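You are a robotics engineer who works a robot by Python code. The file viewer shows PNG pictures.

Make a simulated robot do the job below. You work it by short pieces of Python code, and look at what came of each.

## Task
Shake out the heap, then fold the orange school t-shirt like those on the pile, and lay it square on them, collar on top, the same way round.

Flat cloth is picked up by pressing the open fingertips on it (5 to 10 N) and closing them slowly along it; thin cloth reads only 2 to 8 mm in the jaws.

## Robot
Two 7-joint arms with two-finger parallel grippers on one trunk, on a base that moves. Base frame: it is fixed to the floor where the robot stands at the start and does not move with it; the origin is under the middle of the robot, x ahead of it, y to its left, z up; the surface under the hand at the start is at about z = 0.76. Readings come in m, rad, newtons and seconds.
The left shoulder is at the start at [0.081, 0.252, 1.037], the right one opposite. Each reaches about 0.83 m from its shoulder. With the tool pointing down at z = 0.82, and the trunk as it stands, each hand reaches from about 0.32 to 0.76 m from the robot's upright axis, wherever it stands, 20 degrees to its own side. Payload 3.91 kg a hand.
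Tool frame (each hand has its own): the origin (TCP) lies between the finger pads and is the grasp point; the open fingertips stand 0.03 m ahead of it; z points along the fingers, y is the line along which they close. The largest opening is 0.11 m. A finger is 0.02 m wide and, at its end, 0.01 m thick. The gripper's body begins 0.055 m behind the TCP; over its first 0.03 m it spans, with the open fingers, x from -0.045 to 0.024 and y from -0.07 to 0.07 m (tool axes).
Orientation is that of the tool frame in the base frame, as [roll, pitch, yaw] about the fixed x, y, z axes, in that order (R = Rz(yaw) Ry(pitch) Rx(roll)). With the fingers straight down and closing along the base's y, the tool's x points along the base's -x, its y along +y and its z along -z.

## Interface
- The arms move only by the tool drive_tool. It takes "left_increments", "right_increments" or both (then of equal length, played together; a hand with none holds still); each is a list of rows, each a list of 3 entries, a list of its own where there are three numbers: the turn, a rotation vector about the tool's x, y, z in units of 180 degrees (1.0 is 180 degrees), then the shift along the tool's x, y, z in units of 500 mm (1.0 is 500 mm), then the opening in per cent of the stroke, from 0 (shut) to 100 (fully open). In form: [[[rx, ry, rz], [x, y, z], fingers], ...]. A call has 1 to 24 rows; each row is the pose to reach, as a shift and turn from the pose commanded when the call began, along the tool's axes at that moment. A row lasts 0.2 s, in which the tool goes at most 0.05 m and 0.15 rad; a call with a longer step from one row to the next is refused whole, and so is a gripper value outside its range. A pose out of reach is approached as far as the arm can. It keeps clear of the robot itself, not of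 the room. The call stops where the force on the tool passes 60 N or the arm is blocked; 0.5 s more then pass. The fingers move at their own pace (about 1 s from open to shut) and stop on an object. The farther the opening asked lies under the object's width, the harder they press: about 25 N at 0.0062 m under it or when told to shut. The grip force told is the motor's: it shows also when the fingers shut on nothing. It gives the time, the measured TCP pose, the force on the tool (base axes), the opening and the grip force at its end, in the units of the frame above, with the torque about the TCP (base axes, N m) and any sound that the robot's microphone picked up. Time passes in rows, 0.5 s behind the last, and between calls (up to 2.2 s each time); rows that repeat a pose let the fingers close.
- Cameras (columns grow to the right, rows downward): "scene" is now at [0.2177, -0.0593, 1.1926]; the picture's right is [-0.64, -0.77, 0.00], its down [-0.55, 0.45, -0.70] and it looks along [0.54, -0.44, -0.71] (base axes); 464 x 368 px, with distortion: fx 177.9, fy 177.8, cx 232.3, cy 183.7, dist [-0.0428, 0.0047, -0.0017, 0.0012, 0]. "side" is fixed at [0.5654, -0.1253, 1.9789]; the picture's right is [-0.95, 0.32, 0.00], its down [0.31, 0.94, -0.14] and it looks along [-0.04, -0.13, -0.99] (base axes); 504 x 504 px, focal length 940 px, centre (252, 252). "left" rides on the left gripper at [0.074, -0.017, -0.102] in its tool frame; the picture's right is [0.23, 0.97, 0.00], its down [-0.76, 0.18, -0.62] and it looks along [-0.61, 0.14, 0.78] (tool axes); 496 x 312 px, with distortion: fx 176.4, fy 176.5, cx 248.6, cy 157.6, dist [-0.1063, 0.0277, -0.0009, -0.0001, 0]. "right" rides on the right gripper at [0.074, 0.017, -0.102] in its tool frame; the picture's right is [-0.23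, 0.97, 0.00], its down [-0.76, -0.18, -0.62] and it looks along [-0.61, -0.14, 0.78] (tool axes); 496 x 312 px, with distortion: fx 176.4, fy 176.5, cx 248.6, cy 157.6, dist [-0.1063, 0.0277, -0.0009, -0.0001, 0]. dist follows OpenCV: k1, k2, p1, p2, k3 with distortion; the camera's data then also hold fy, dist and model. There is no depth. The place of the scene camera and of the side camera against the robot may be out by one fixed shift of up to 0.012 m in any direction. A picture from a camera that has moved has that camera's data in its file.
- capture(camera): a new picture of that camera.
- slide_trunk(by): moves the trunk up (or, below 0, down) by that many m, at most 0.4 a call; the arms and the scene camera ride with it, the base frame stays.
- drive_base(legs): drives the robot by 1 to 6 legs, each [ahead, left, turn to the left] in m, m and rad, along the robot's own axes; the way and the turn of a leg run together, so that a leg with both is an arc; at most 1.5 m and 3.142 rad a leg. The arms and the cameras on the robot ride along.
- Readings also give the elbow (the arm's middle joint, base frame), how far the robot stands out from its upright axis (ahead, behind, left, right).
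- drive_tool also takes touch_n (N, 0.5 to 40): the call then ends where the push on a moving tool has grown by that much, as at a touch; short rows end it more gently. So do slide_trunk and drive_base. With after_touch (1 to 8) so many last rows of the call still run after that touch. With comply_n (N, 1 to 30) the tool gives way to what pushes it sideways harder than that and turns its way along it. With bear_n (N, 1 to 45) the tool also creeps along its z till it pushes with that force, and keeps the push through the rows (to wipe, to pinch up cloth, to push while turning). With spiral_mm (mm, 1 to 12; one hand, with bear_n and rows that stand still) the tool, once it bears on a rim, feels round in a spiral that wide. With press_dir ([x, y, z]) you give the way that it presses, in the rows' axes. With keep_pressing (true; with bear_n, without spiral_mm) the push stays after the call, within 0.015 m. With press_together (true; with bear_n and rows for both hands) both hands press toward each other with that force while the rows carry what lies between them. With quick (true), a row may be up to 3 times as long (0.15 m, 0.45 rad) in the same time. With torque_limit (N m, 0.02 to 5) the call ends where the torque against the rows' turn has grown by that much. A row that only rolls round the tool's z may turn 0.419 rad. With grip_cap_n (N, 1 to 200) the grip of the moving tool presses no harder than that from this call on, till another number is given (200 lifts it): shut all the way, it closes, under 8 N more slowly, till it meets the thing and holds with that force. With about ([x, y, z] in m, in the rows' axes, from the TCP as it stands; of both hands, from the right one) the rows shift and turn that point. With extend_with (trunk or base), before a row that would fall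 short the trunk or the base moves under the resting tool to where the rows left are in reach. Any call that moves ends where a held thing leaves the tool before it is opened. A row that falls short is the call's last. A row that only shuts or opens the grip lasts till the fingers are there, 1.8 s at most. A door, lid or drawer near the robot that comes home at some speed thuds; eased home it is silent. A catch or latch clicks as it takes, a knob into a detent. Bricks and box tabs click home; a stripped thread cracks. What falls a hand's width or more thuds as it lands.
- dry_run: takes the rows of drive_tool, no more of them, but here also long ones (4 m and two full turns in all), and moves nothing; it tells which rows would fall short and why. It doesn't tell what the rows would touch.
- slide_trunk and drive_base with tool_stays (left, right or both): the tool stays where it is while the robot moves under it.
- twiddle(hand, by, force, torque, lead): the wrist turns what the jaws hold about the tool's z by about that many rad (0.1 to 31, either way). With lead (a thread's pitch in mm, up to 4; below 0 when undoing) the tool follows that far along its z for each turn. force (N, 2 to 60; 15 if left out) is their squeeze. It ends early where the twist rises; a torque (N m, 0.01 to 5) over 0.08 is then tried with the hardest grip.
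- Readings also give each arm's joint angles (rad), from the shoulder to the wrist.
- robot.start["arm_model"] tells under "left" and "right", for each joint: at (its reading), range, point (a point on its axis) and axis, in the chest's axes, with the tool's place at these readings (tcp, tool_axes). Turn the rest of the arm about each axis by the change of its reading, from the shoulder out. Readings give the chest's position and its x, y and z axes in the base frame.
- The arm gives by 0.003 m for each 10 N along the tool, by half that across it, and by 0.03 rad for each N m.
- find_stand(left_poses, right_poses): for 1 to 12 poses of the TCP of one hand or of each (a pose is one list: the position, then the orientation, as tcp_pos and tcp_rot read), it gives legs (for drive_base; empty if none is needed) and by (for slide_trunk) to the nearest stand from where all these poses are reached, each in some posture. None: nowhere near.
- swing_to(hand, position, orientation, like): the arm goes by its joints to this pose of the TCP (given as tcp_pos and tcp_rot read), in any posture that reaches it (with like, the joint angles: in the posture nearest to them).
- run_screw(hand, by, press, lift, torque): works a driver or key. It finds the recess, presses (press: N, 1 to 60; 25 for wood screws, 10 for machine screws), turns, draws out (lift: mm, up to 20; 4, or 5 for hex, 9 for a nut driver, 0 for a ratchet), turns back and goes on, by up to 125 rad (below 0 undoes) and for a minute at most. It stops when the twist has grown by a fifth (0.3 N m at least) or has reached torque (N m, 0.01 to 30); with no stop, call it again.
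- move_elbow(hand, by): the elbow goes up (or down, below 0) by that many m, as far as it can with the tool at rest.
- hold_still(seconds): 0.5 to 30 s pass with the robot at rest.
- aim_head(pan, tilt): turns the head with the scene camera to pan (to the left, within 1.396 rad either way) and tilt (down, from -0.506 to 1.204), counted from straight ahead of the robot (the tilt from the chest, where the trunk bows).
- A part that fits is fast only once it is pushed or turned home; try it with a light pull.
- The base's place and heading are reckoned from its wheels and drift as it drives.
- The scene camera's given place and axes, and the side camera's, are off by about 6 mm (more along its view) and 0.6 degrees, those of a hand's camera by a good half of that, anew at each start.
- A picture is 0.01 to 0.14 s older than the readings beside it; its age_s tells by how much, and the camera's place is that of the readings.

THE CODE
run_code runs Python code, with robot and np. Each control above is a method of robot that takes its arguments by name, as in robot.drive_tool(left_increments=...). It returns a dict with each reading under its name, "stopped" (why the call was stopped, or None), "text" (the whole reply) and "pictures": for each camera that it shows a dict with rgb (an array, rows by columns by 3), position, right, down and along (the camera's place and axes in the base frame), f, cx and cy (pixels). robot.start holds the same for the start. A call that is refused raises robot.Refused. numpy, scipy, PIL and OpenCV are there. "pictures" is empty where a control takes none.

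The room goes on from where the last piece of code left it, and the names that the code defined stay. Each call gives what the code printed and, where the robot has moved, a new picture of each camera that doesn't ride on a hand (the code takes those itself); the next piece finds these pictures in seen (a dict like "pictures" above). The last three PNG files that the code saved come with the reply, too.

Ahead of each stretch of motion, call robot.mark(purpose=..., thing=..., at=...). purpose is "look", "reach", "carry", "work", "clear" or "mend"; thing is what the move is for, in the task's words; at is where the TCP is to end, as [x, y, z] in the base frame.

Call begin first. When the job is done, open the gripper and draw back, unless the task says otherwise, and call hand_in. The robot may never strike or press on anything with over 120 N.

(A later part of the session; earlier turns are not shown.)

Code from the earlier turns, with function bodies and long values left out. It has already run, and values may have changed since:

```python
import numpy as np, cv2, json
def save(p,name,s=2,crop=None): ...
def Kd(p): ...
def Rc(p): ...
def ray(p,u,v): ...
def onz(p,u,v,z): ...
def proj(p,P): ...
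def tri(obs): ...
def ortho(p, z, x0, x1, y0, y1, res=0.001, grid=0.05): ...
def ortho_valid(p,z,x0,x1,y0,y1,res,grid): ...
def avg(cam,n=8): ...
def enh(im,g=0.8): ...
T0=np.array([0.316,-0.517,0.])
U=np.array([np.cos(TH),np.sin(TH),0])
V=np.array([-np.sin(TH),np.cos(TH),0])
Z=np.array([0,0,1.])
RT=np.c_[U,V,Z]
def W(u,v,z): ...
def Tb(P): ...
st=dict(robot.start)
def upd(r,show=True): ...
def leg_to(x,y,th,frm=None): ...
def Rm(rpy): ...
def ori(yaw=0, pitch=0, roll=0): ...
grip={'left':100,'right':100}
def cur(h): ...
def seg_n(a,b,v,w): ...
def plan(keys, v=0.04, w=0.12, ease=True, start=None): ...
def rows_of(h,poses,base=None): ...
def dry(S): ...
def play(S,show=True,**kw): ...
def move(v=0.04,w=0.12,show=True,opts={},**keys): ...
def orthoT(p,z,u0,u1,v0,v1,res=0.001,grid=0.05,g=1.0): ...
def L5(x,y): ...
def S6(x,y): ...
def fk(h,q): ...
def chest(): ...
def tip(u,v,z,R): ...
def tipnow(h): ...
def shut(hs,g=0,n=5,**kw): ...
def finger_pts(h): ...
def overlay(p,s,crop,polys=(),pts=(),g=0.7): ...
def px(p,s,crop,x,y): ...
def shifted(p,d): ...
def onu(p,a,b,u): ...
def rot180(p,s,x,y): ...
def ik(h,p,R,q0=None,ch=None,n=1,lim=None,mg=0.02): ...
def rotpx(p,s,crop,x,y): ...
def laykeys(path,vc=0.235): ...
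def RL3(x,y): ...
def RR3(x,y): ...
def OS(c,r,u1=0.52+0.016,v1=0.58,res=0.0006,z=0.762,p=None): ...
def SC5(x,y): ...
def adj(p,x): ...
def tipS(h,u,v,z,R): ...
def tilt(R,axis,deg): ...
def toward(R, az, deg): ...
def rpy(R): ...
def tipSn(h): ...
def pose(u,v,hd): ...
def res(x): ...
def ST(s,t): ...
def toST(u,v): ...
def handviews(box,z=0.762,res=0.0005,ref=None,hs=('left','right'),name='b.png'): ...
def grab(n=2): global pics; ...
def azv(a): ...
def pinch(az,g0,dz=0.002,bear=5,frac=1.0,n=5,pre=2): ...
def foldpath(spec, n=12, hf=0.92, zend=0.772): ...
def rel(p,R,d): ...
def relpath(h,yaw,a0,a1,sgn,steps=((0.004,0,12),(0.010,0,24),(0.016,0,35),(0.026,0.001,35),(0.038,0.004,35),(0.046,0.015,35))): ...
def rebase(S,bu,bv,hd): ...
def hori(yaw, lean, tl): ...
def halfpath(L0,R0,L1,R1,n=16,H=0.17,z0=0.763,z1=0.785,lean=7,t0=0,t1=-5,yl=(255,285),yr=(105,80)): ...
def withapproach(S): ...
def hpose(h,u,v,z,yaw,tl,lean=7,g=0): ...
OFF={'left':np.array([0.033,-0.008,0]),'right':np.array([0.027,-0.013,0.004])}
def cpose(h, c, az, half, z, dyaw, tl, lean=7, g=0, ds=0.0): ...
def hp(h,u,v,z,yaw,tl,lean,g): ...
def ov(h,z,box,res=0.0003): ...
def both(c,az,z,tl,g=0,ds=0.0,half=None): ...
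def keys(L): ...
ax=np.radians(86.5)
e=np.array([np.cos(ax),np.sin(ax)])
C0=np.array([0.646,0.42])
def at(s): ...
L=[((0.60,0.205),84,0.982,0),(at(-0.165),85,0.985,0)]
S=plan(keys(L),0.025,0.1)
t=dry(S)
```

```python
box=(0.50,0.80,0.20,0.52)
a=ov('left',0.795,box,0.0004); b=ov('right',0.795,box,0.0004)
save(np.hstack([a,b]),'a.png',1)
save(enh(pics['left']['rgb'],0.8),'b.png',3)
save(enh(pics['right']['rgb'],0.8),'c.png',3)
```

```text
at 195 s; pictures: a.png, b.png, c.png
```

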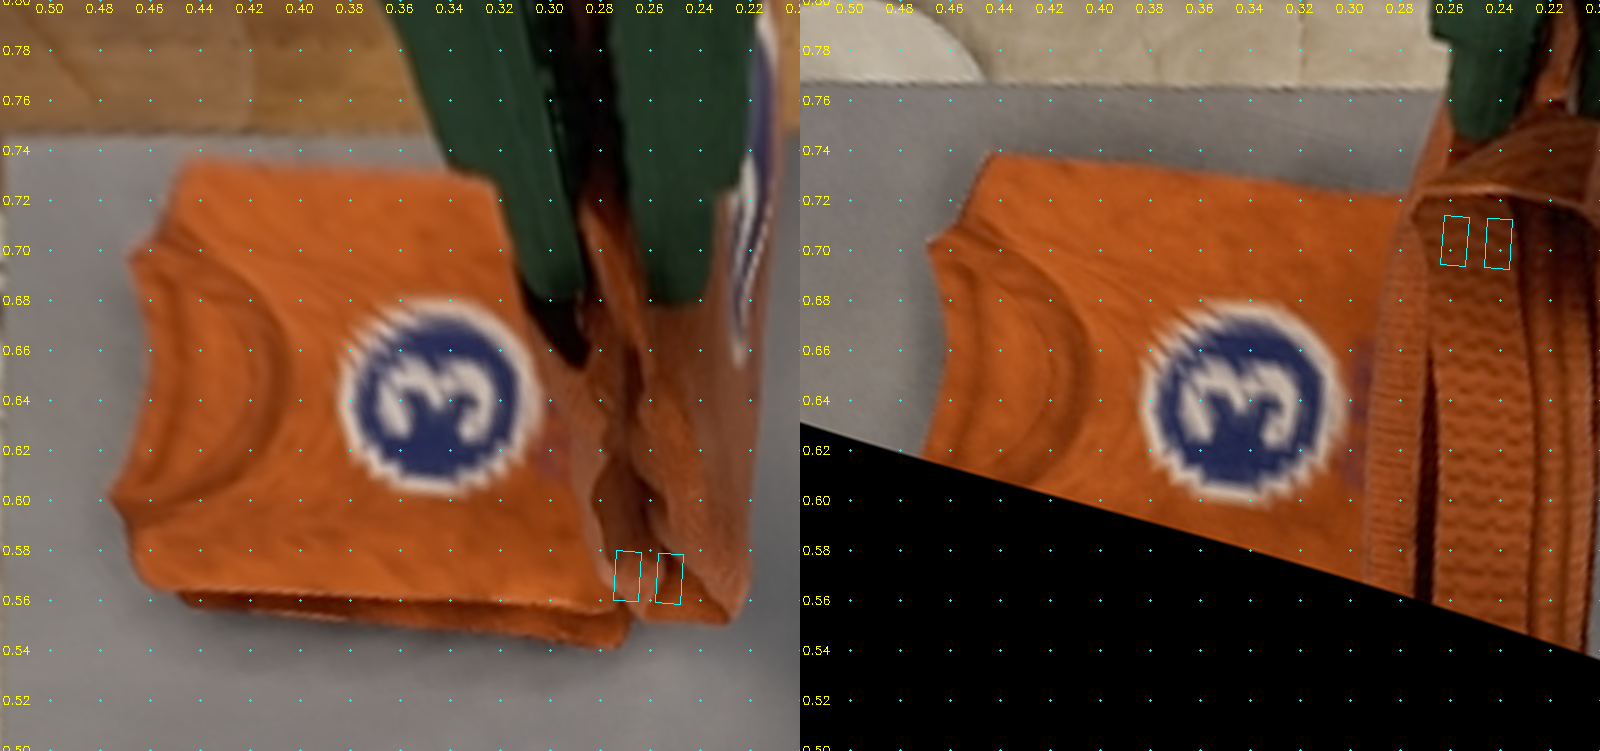

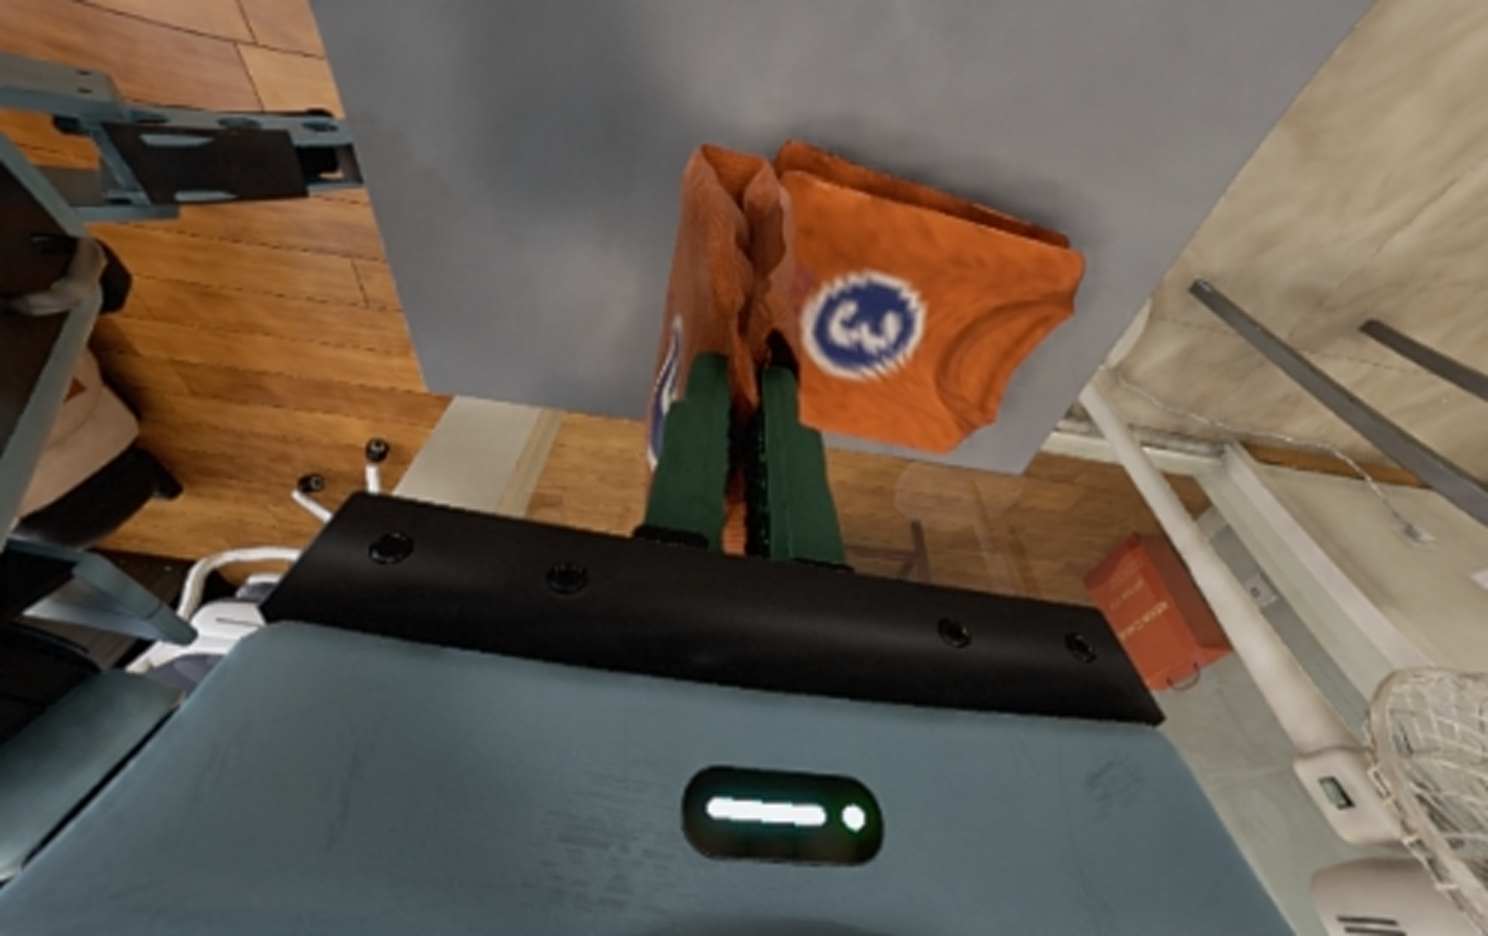

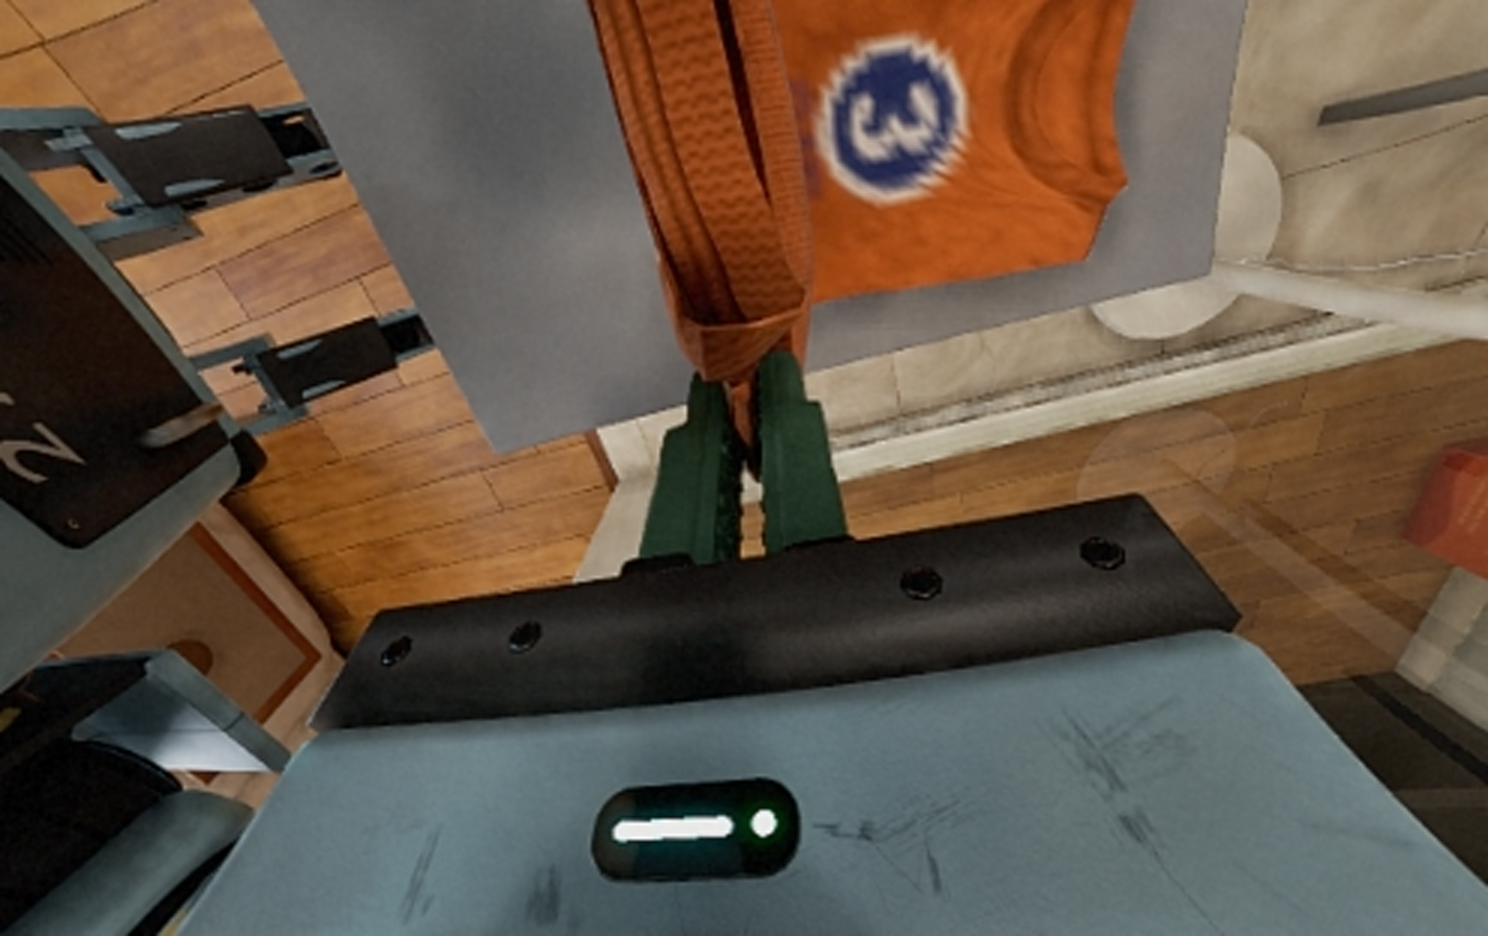

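```python
sc=avg('scene',6)
# scene picture on the packet's front plane
pl,pr=tipnow('left'),tipnow('right')
print(pl,pr,Tb(np.array(sc['position'])),Tb(np.array(pics['left']['position']))+OFF['left'])
scs=shifted(sc,RT@np.array([0.03,-0.006,0]))
c=(tipSn('left')+tipSn('right'))/2; d=tipSn('right')-tipSn('left'); d[2]=0; d/=np.linalg.norm(d); nn=np.array([-d[1],d[0],0])
res=0.0003
xs=np.arange(-0.13,0.13,res); zs=np.arange(0.07,-0.22,-res); X,Zz=np.meshgrid(xs,zs)
Q=c+X.ravel()[:,None]*d+Zz.ravel()[:,None]*np.array([0,0,1])-0.017*nn
P=T0+Q[:,0:1]*U+Q[:,1:2]*V+Q[:,2:3]*Z
uv=proj(scs,P).astype(np.float32)
im=np.ascontiguousarray(enh(cv2.remap(sc['rgb'],uv[:,0].reshape(X.shape),uv[:,1].reshape(X.shape),cv2.INTER_CUBIC),0.7))
for x in np.arange(-0.12,0.121,0.02):
    cv2.putText(im,'%.2f'%x,(int((x+0.13)/res)-15,12),0,0.4,(255,255,0),1)
    for z in np.arange(-0.2,0.061,0.02): cv2.circle(im,(int((x+0.13)/res),int((0.07-z)/res)),1,(0,255,255),-1)
for z in np.arange(-0.2,0.061,0.02): cv2.putText(im,'%.2f'%z,(2,int((0.07-z)/res)+4),0,0.4,(255,255,0),1)
save(im,'a.png',1)
for nm,(a1,b1),(a2,b2) in [('packet front-left bottom',(703/3,146/3),(150+338/5,110+390/5))]:
    P,e_=tri([(shifted(pics['left'],RT@OFF['left']),a1,b1),(scs,a2,b2)]); print(nm,Tb(P),e_)
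```

```text
[0.5361 0.2587 0.9847] [0.6763 0.2625 0.9811] [0.5476 0.0002 1.1812] [0.4784 0.2495 1.1066]
packet front-left bottom [0.5424 0.2319 0.8327] [array([-0.1, -0.5]), array([ 0.2, -0.1])]
at 196 s; pictures: a.png
```

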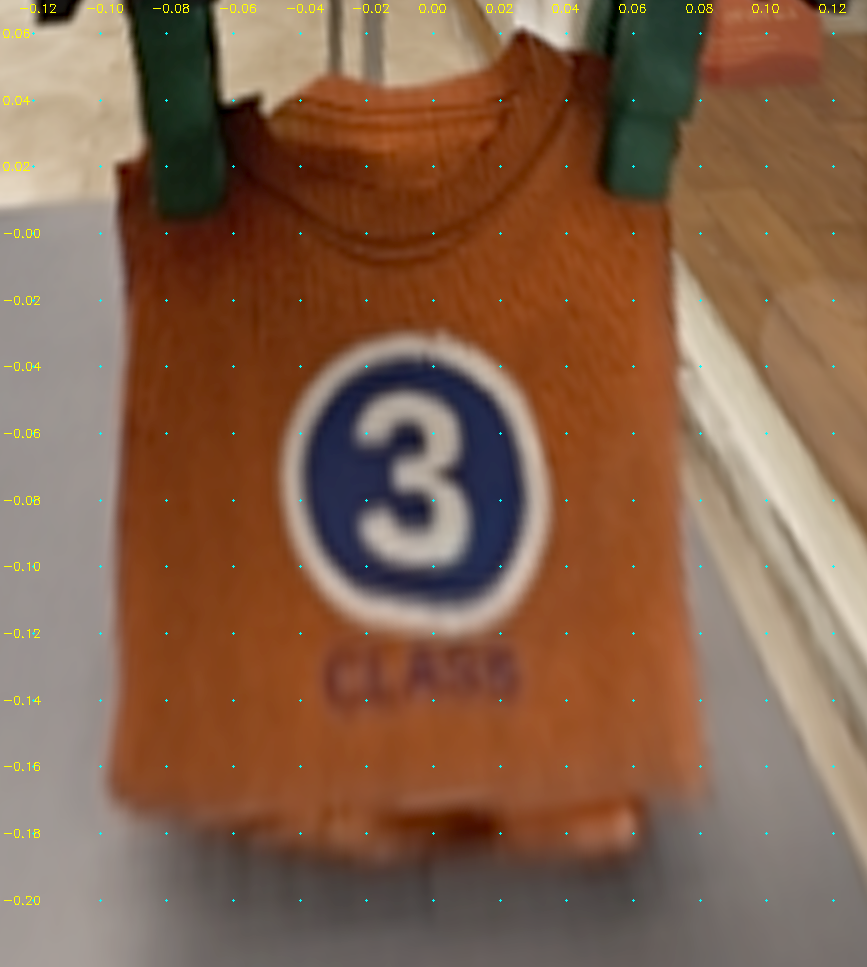

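```python
A0=np.array([0.641,0.266]); A1=np.array([0.652,0.421])
def at(f): return tuple(A0+(A1-A0)*f)
AZ=84.7
L=[(at(0),AZ,0.960,0),(at(0.27),AZ,0.930,-3),(at(0.55),AZ,0.895,-5),(at(0.8),AZ,0.857,-6),(at(1.0),AZ,0.818,-6)]
S=plan(keys(L),0.018,0.1)
t=dry(S); print(len(S['left']),t)
if 'short' not in t:
    robot.mark(purpose='carry',thing='folded t-shirt onto the pile',at=[float(x) for x in W(A1[0]-0.03,A1[1],0.848)])
    r=play(S)
    print(tipSn('left'),tipSn('right'))
    grab(3)
    sc=avg('scene',4); save(enh(sc['rgb'],0.8),'b.png',6,(180,100,340,220))
    box=(0.50,0.80,0.20,0.52)
    save(np.hstack([ov('left',0.81,box,0.0004),ov('right',0.81,box,0.0004)]),'c.png',1)
```

```text
15 every row is in reach
t 199.5 stopped None
left tab [0.5481 0.4286 0.8493] F [0.0, -0.9, 2.0] gap 0.0072 gf 17.0 q [2.164, -0.218, -1.642, 0.323, -1.347, 1.593, 2.046]
right tab [0.6954 0.4303 0.8435] F [-0.2, -0.2, 0.5] gap 0.0074 gf 23.9 q [2.051, 0.33, -1.365, 0.946, -1.555, 1.614, -0.887]
[0.5844 0.4274 0.8197] [0.717  0.4148 0.8181]
at 200 s; pictures: scene, side, a.png, b.png, c.png
```

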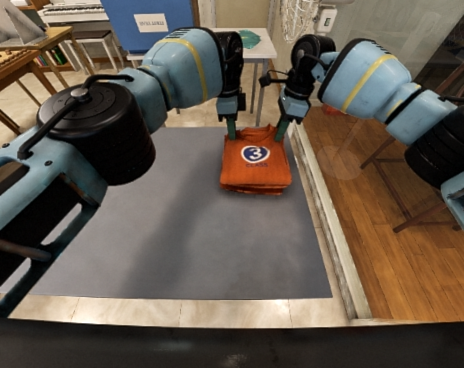

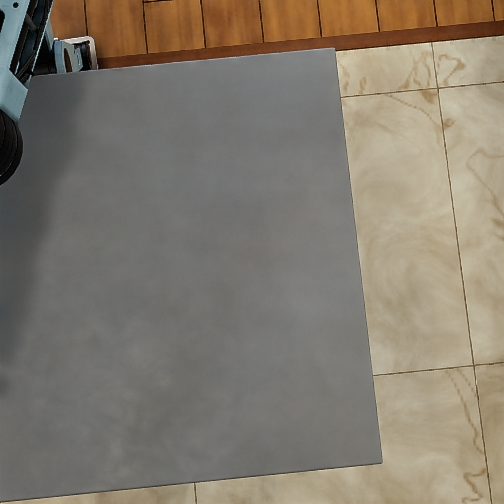

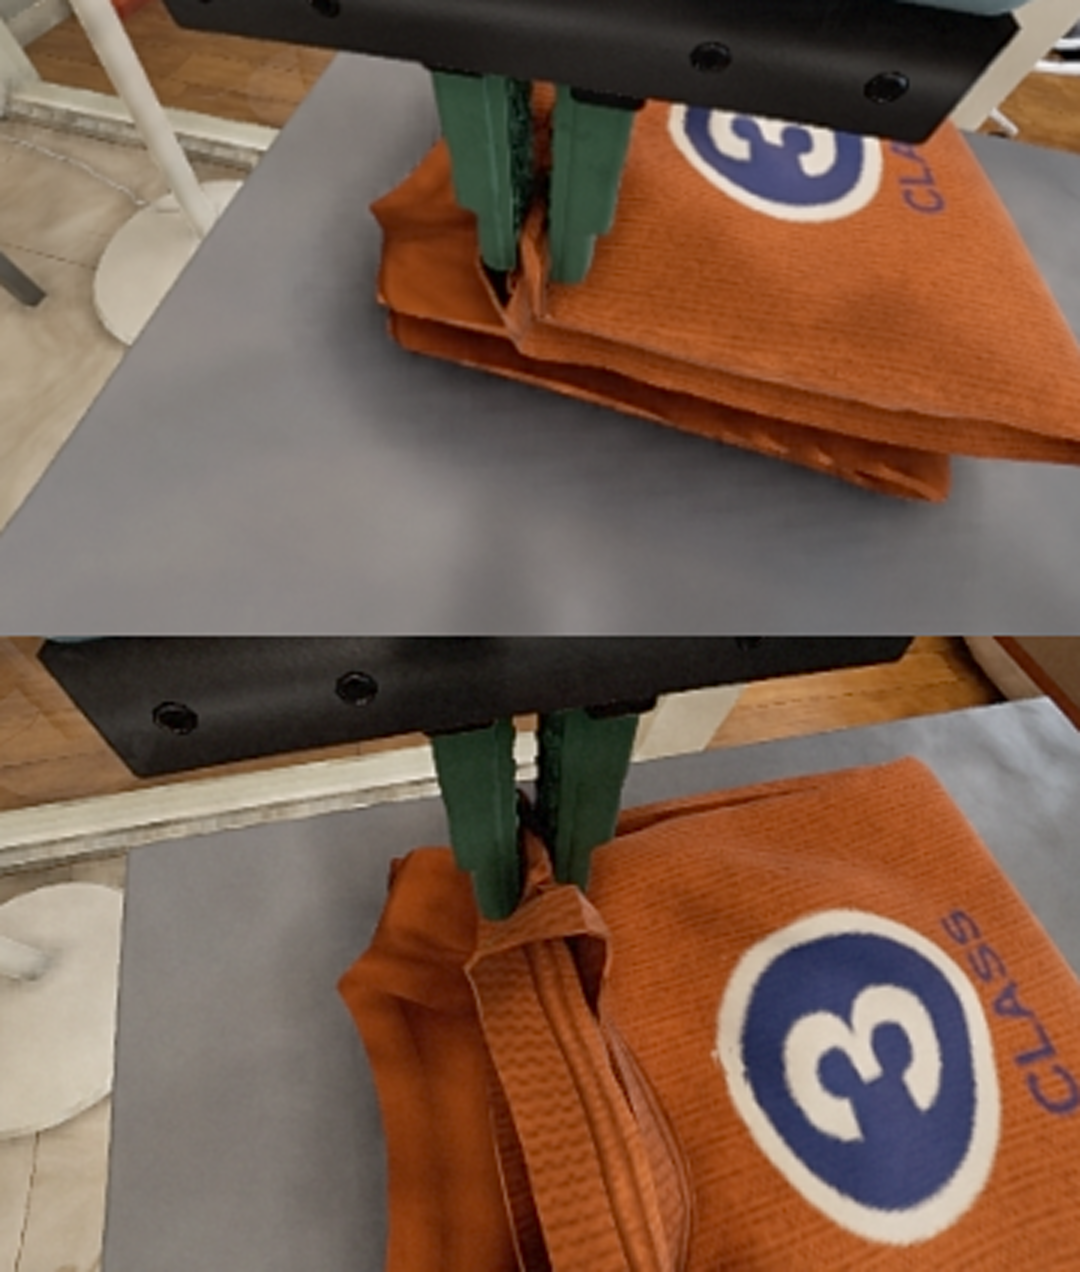

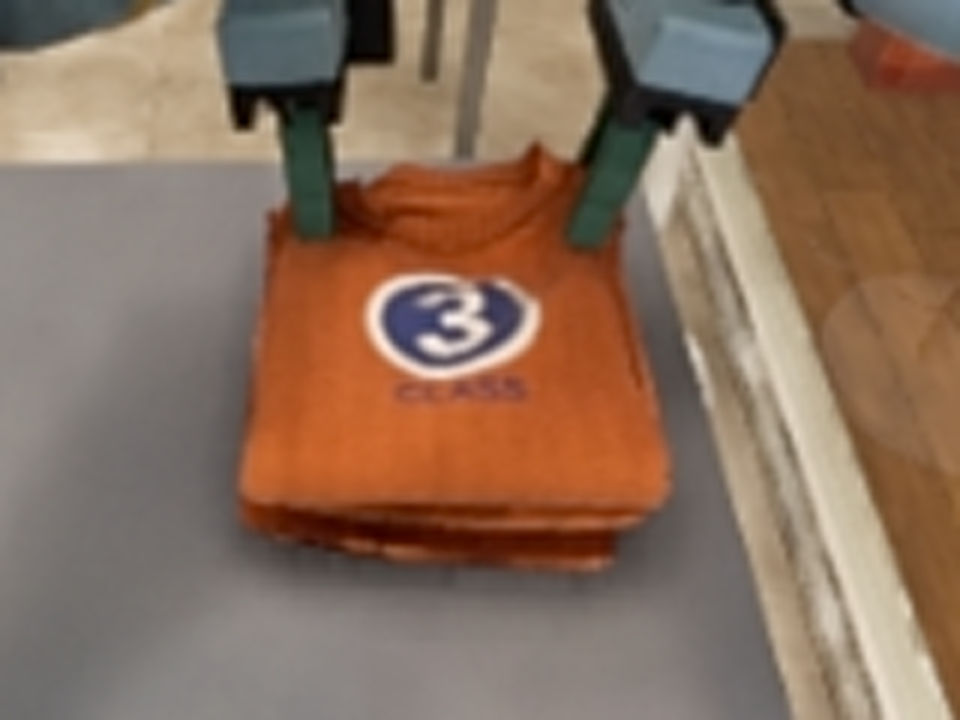

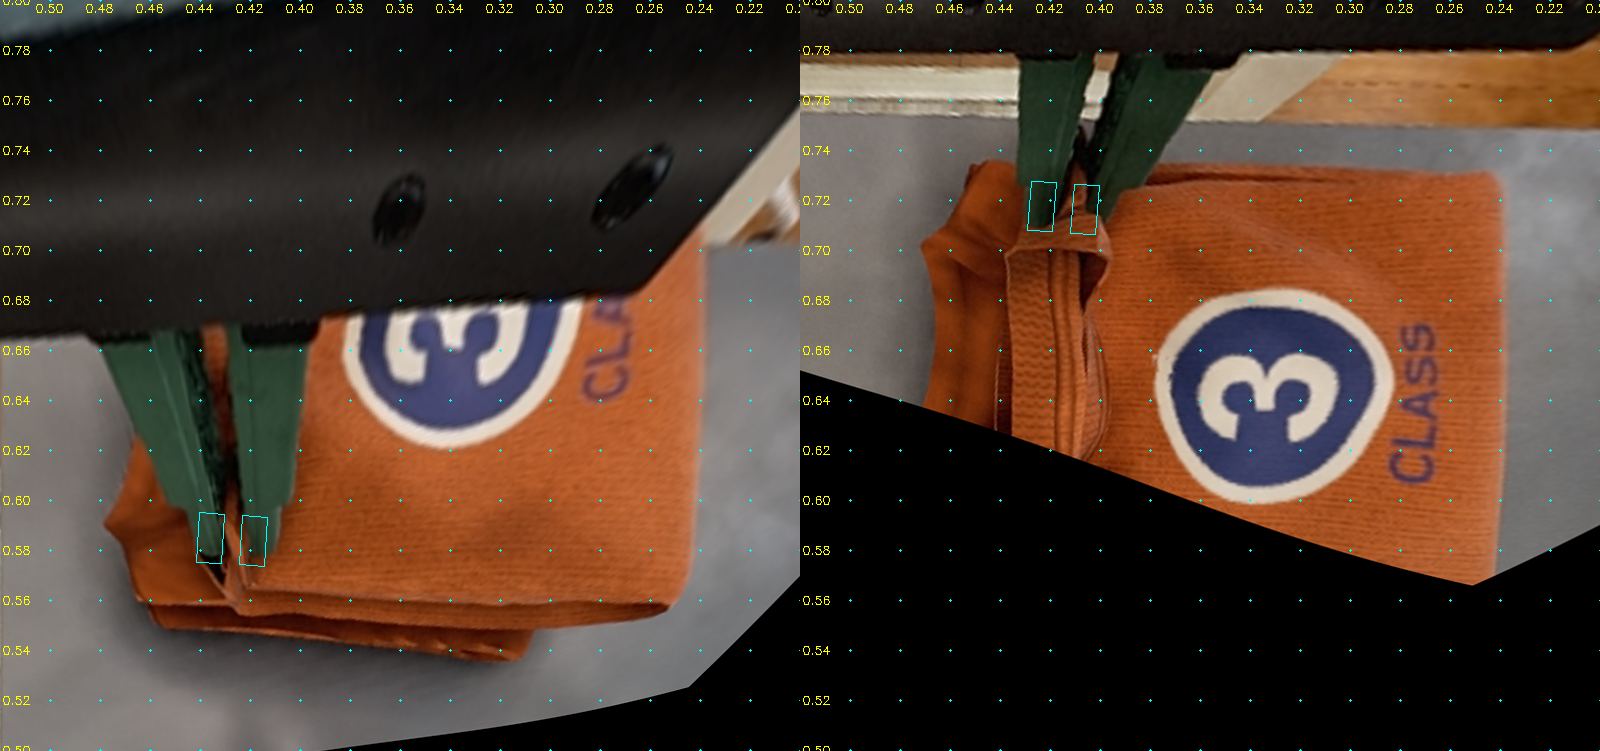

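```python
sc=avg('scene',8)
save(enh(sc['rgb'],0.7),'a.png',10,(210,115,305,205))
save(enh(pics['left']['rgb'],0.7),'b.png',4,(0,0,340,180))
save(enh(pics['right']['rgb'],0.7),'c.png',4,(40,0,380,200))
```

```text
at 200 s; pictures: a.png, b.png, c.png
```

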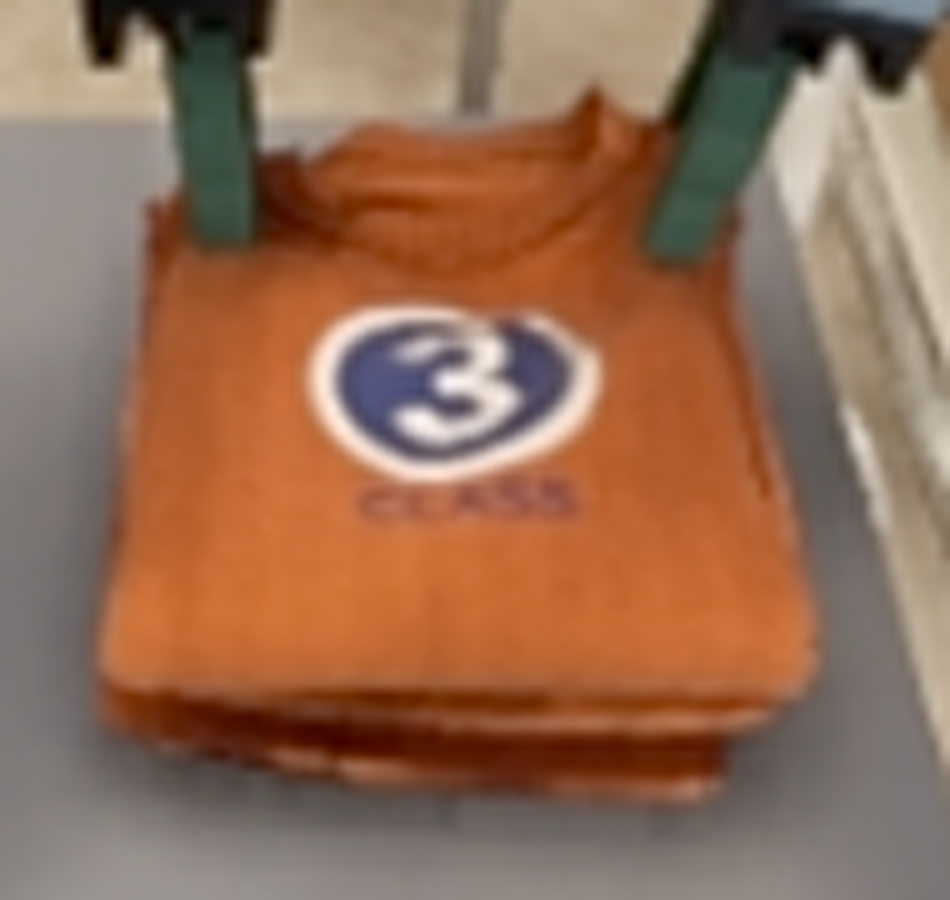

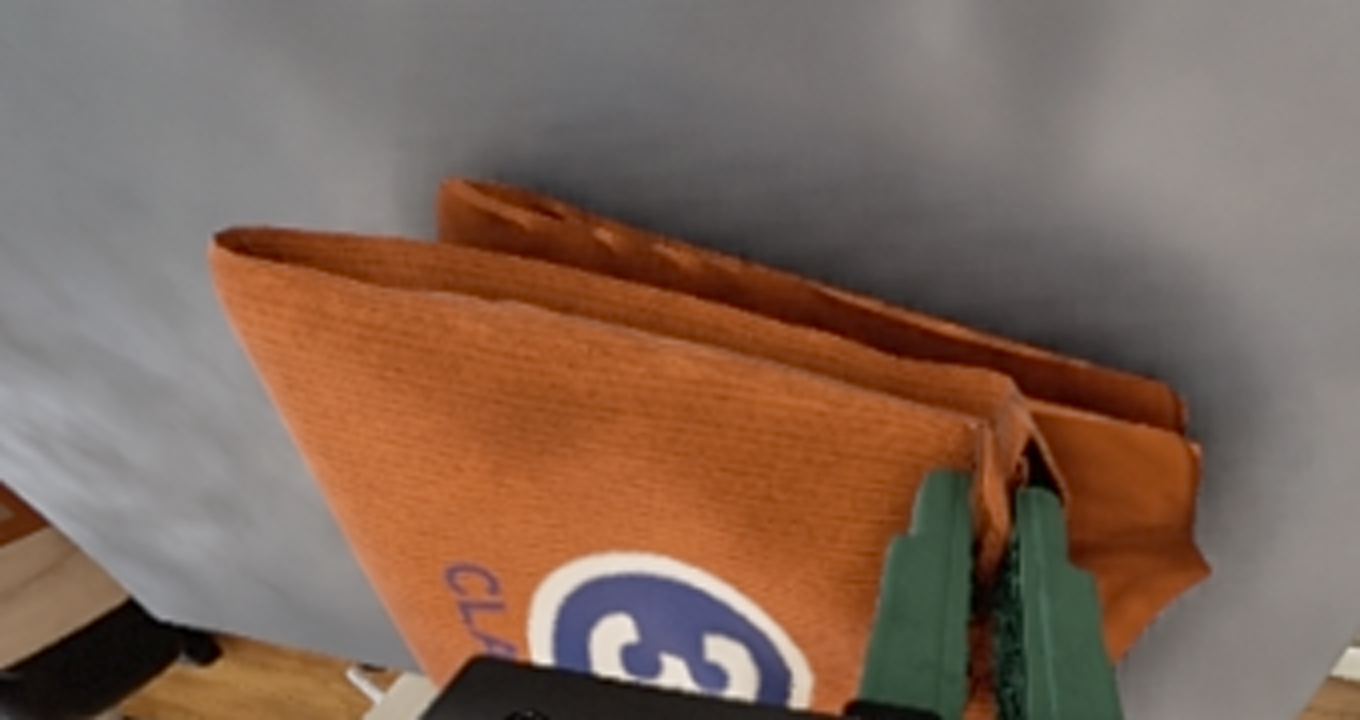

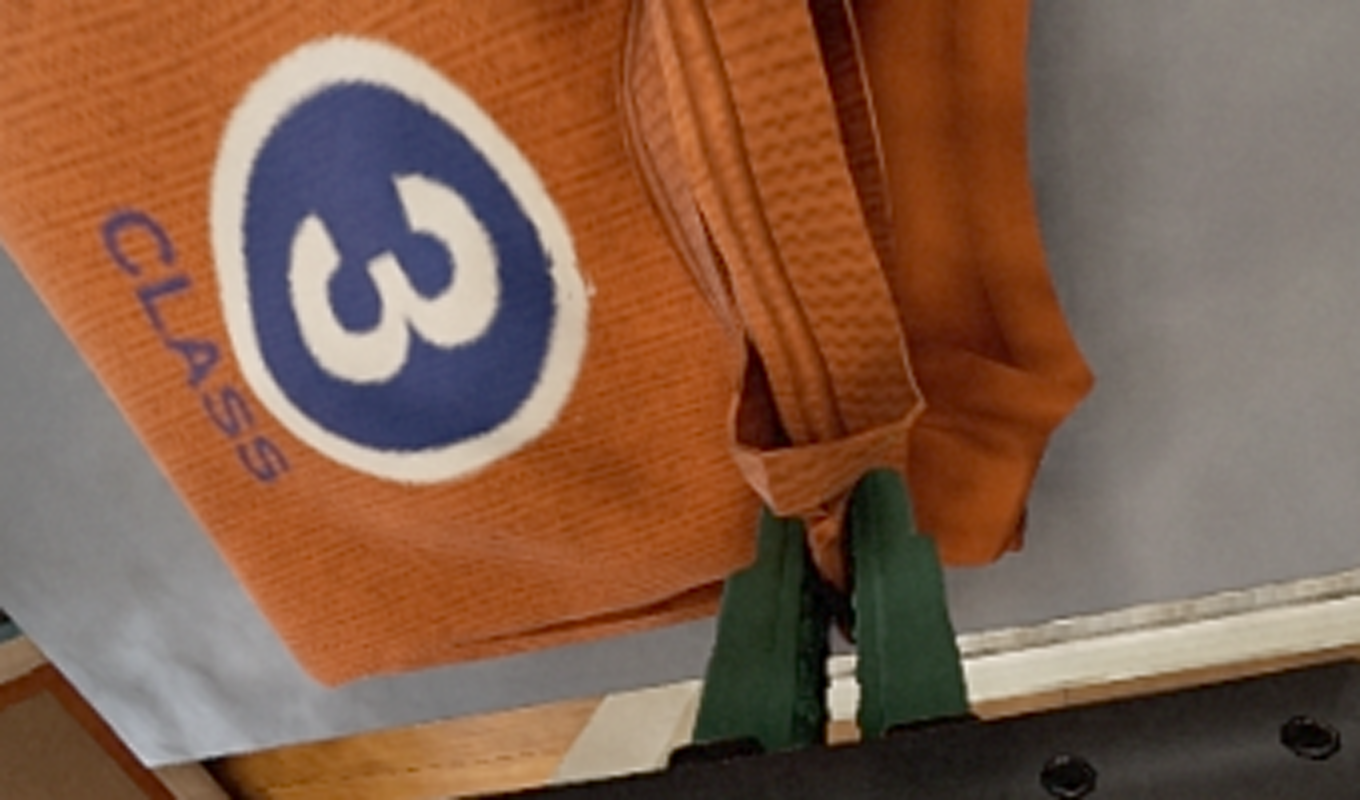

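```python
PL=shifted(pics['left'],RT@OFF['left']); PR=shifted(pics['right'],RT@OFF['right'])
def l_(x,y): return (PL,(x+.5)/4-.5,(y+.5)/4-.5)
def r_(x,y): return (PR,40+(x+.5)/4-.5,(y+.5)/4-.5)
# scene offset from the two near fingertips
def s_(x,y): return (scs,210+(x+.5)/10-.5,115+(y+.5)/10-.5)
for h in('left','right'):
    q=tipSn(h)-np.array([0.001,0.014,0]); P=W(*q)
    scs=sc; print(h,(proj(shifted(sc,RT@np.array([0.03,-0.006,0])),P[None])[0]-[210,115])*10+4.5)
for off in ([0.03,-0.006,0],[0.024,-0.006,-0.006]):
    scs=shifted(sc,RT@np.array(off)); print(off)
    for nm,o in [('pk near-left',[l_(213,240),s_(103,670)]),('pk near-right',[r_(333,686),s_(815,680)]),('bottom near-left',[l_(447,182),s_(135,740)]),
             ('C',[l_(450,568),r_(105,215),s_(362,512)]),('C hands',[l_(450,568),r_(105,215)]),('Lfinger',[l_(935,470),s_(225,250)]),('Rfinger',[r_(765,515),s_(650,255)])]:
        P,e_=tri(o); print(nm,Tb(P),e_)
```

```text
left [251.937  263.5667]
right [693.9736 297.5042]
[0.03, -0.006, 0]
pk near-left [0.549  0.2627 0.8181] [array([-4.6, -6.4]), array([ 1.6, -0.4])]
pk near-right [0.7264 0.2587 0.8186] [array([-0.2, -0.9]), array([ 0.4, -0.1])]
bottom near-left [0.5505 0.2748 0.7666] [array([-0., -0.]), array([0., 0.])]
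C [0.6144 0.301  0.8341] [array([-0.5, -1.4]), array([-2. , -3.2]), array([ 1.2, -0.1])]
C hands [0.6164 0.3006 0.8339] [array([ 0., -0.]), array([-0.,  0.])]
Lfinger [0.5735 0.4144 0.8222] [array([0.6, 2.7]), array([-0.6,  0.5])]
Rfinger [0.7039 0.4054 0.8311] [array([-0.8, -3.7]), array([ 1. , -0.2])]
[0.024, -0.006, -0.006]
pk near-left [0.5465 0.2604 0.8167] [array([ -8.2, -11.3]), array([ 2.9, -0.8])]
pk near-right [0.7232 0.2572 0.8161] [array([-1.1, -4.2]), array([ 2. , -0.4])]
bottom near-left [0.5479 0.2728 0.7649] [array([-1.6, -3.7]), array([ 1.1, -0.3])]
C [0.6122 0.2992 0.8324] [array([-1.8, -4.7]), array([-3.2, -5.5]), array([ 2.8, -0.7])]
C hands [0.6164 0.3006 0.8339] [array([ 0., -0.]), array([-0.,  0.])]
Lfinger [0.5705 0.413  0.8204] [array([-0.4, -2. ]), array([ 0.4, -0.3])]
Rfinger [0.7012 0.4045 0.8269] [array([-1.8, -8.3]), array([ 2.3, -0.4])]
at 200 s; pictures: none, as the robot has not moved
```

```python
e=np.array([np.cos(np.radians(85.5)),np.sin(np.radians(85.5))])
def at2(s): return tuple(A1+e*s)
L=[(at2(0.006),AZ,0.821,-4,18),(at2(0.022),AZ,0.823,1,30),(at2(0.05),AZ,0.823,9,35),(at2(0.052),AZ,0.85,12,35),(at2(0.0),AZ,0.93,10,35)]
S1=plan(keys(L[:3]),0.008,0.05,ease=False)
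g0=dict(grip)
for h in grip: grip[h]=35
S2=plan(keys(L[3:]),0.025,0.1,start={h:S1[h][-1] for h in S1})
grip.update(g0)
S={h:S1[h]+S2[h] for h in S1}
t=dry(S); print(len(S['left']),t,[round(x[2]) for x in S['left']])
if 'short' not in t:
    robot.mark(purpose='clear',thing='folded t-shirt on the pile',at=[float(x) for x in W(A1[0]-0.03,A1[1],0.96)])
    r=play(S)
    print(tipSn('left'),tipSn('right'))
    grab(3)
    sc=avg('scene',6); save(enh(sc['rgb'],0.7),'b.png',10,(210,115,305,205))
    box=(0.50,0.80,0.20,0.52)
    save(np.hstack([ov('left',0.815,box,0.0004),ov('right',0.815,box,0.0004)]),'c.png',1)
```

```text
12 every row is in reach [19, 25, 30, 32, 33, 35, 35, 35, 35, 35, 35, 35]
t 202.9 stopped None
left tab [0.5484 0.4211 0.9583] F [0.2, 0.1, 0.4] gap 0.0369 gf 0.0 q [2.381, 0.072, -1.632, 0.974, -1.401, 1.449, 2.402]
right tab [0.697  0.4226 0.9554] F [0.1, 0.3, 0.1] gap 0.0396 gf 0.1 q [2.22, 0.475, -1.358, 1.29, -1.614, 1.574, -0.707]
[0.5855 0.4279 0.929 ] [0.7193 0.4152 0.9303]
at 203 s; pictures: scene, side, a.png, b.png, c.png
```

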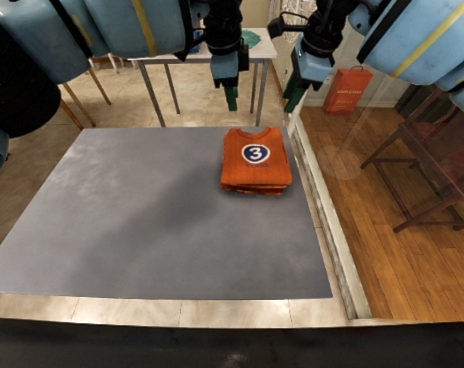

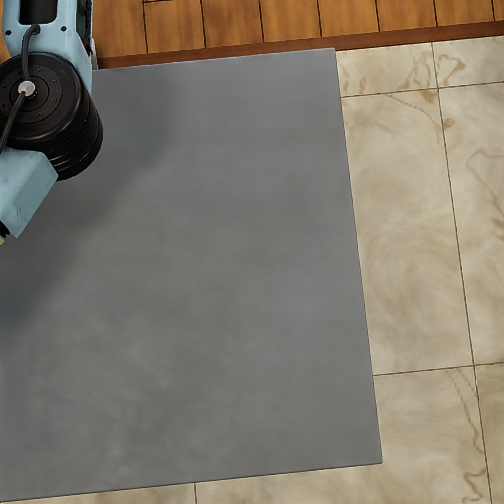

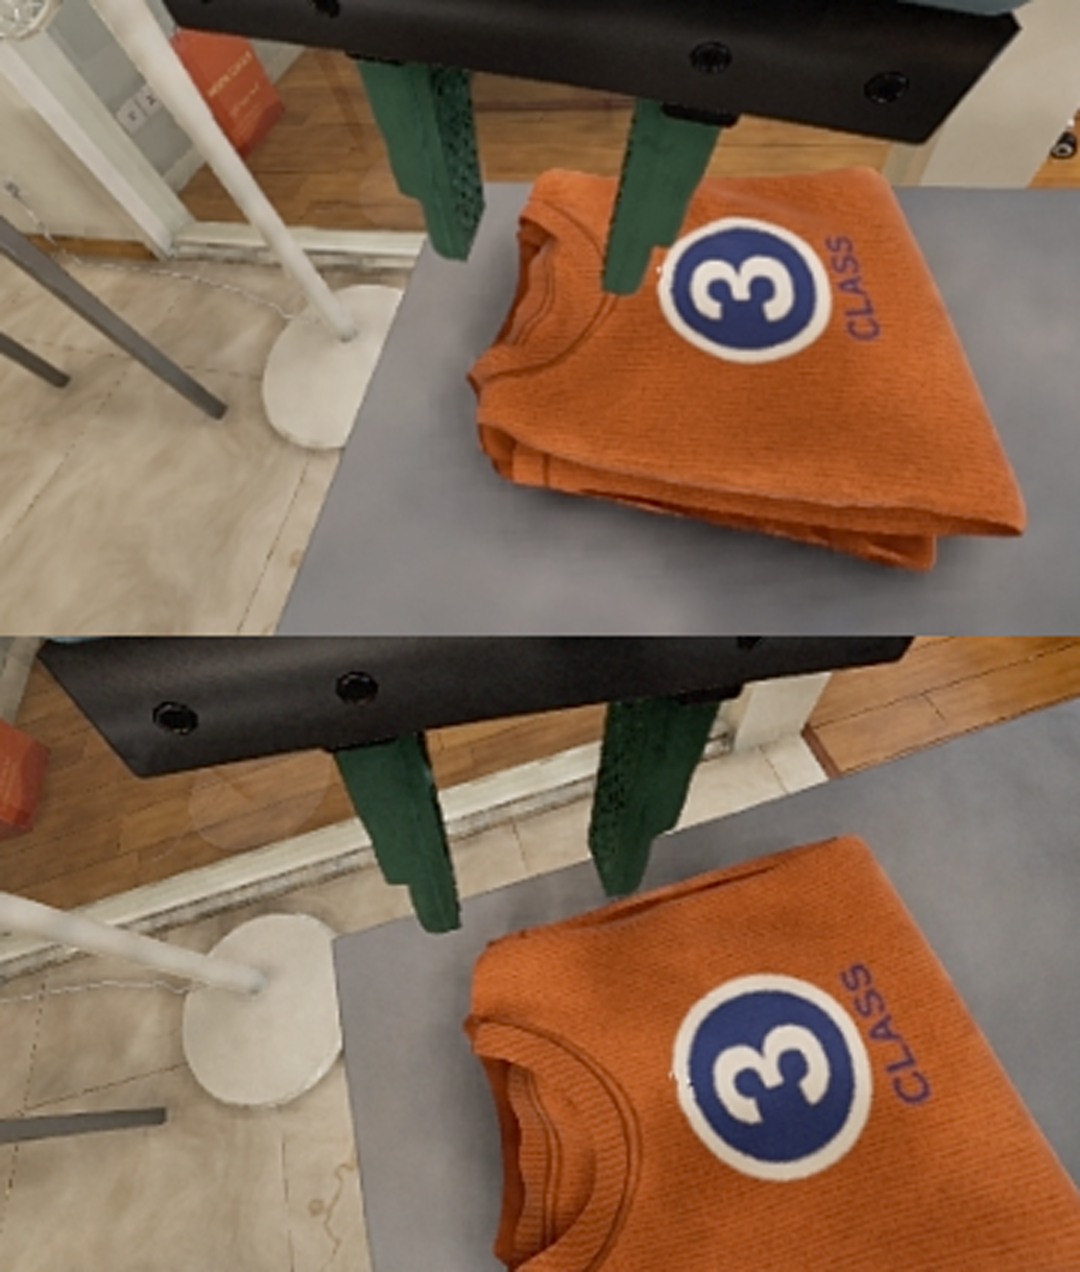

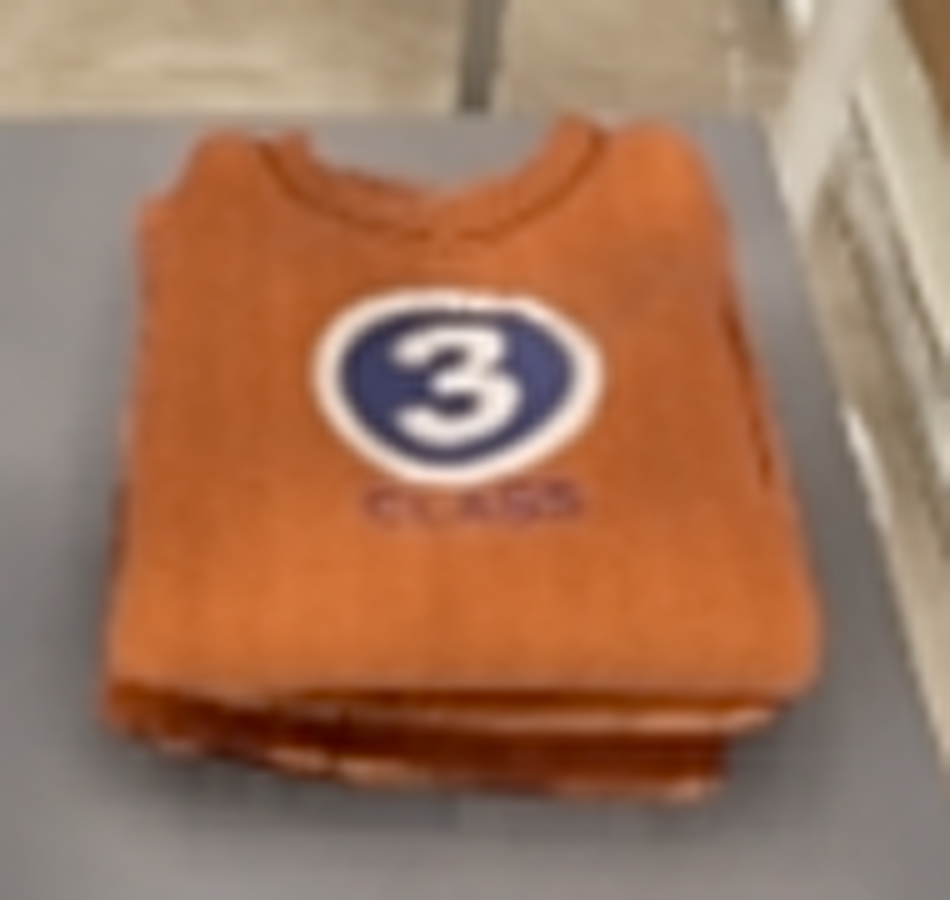

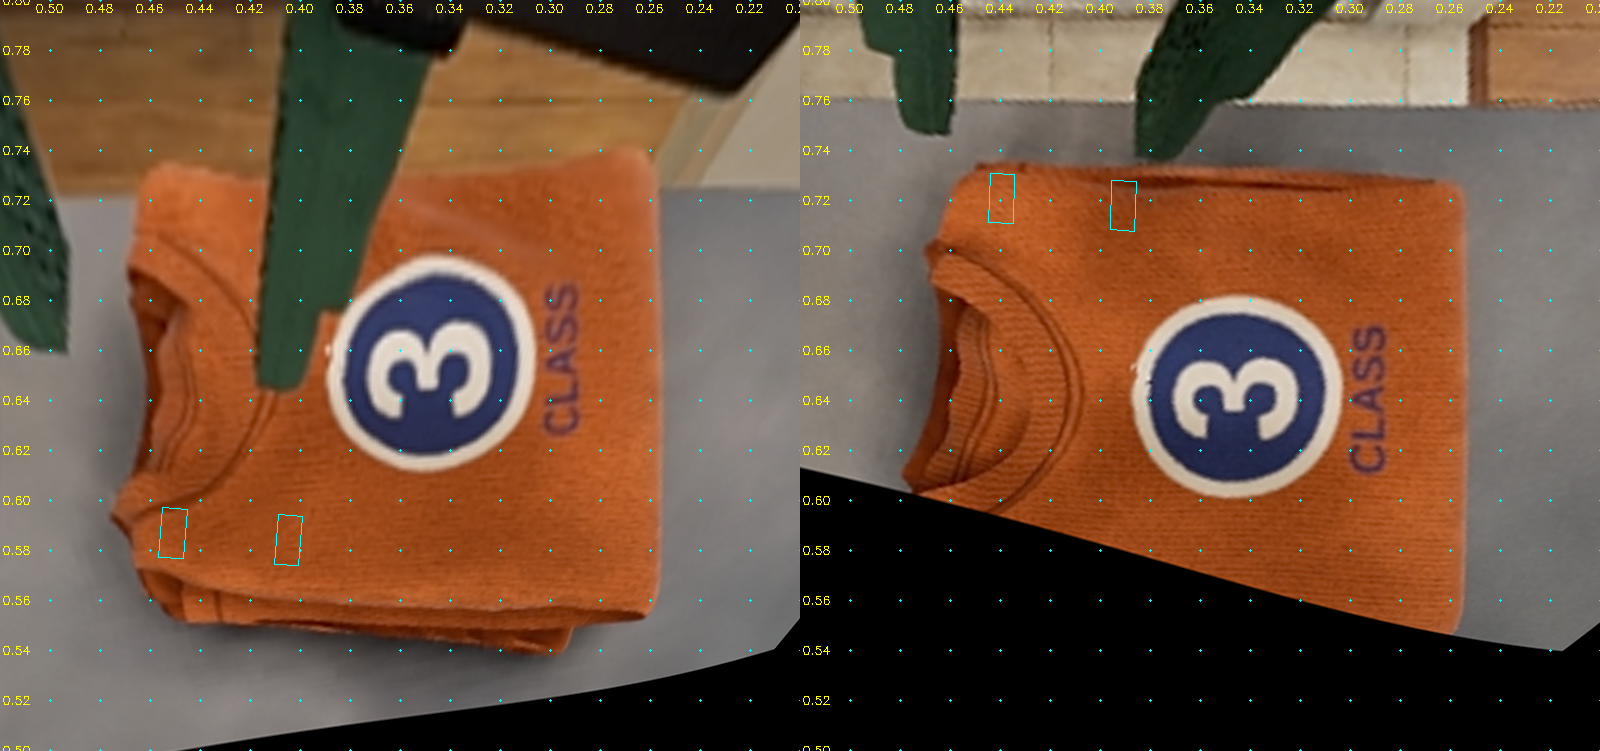

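```python
pics={h:avg(h,8) for h in('left','right')}
PL=shifted(pics['left'],RT@OFF['left']); PR=shifted(pics['right'],RT@OFF['right'])
box=(0.53,0.76,0.23,0.50); res=0.0006
def gi(p,z):
    g=orthoT(p,z,*box,res,0,1.0).astype(np.float32); g=g[...,0]*0.5+g[...,1]*0.5
    return cv2.GaussianBlur(g,(0,0),1.2)-cv2.GaussianBlur(g,(0,0),6)
zs=np.arange(0.79,0.86,0.001); sc_=[]
for z in zs:
    a,b=gi(PL,z),gi(PR,z); f=lambda x:cv2.GaussianBlur(x,(0,0),10)
    sc_.append(f(a*b)/np.sqrt(f(a*a)*f(b*b)+1e-3))
sc_=np.array(sc_); zb=zs[sc_.argmax(0)]; cb=sc_.max(0)
for u in np.arange(0.73,0.59,-0.015):
    print('%.3f'%u,' '.join(('%.3f'%zb[int((box[1]-u)/res),int((box[3]-v)/res)] if cb[int((box[1]-u)/res),int((box[3]-v)/res)]>0.65 else '  .  ') for v in np.arange(0.47,0.25,-0.015)))
print('     ',' '.join('%.3f'%v for v in np.arange(0.47,0.25,-0.015)))
save(enh(pics['left']['rgb'][::-1,::-1],0.75),'a.png',6,(200,140,425,300))
save(enh(pics['right']['rgb'][::-1,::-1],0.75),'b.png',6,(200,150,440,312))
```

```text
0.730   .     .     .     .     .     .     .     .     .     .     .     .     .     .     .  
0.715   .     .     .     .     .     .     .     .     .   0.852   .     .     .     .     .  
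0.700   .     .   0.822   .     .     .     .     .     .     .     .     .     .     .     .  
0.685   .   0.824 0.822   .     .     .     .   0.832 0.834 0.834 0.833   .     .     .     .  
0.670   .     .   0.823   .     .     .   0.830 0.831 0.834 0.834 0.833   .     .     .     .  
0.655 0.800 0.804   .     .     .     .   0.830 0.830   .   0.832 0.828   .     .     .     .  
0.640 0.803 0.805 0.810   .     .   0.816 0.818 0.826   .   0.830   .     .     .     .     .  
0.625 0.803   .     .     .   0.826 0.822 0.824 0.825 0.827 0.830 0.833   .     .     .     .  
0.610   .     .   0.794 0.823 0.825   .   0.826 0.828 0.829 0.831 0.832   .     .     .     .  
0.595   .     .     .     .     .     .     .   0.828 0.829 0.830   .     .     .     .     .  
      0.470 0.455 0.440 0.425 0.410 0.395 0.380 0.365 0.350 0.335 0.320 0.305 0.290 0.275 0.260
at 203 s; pictures: a.png, b.png
```

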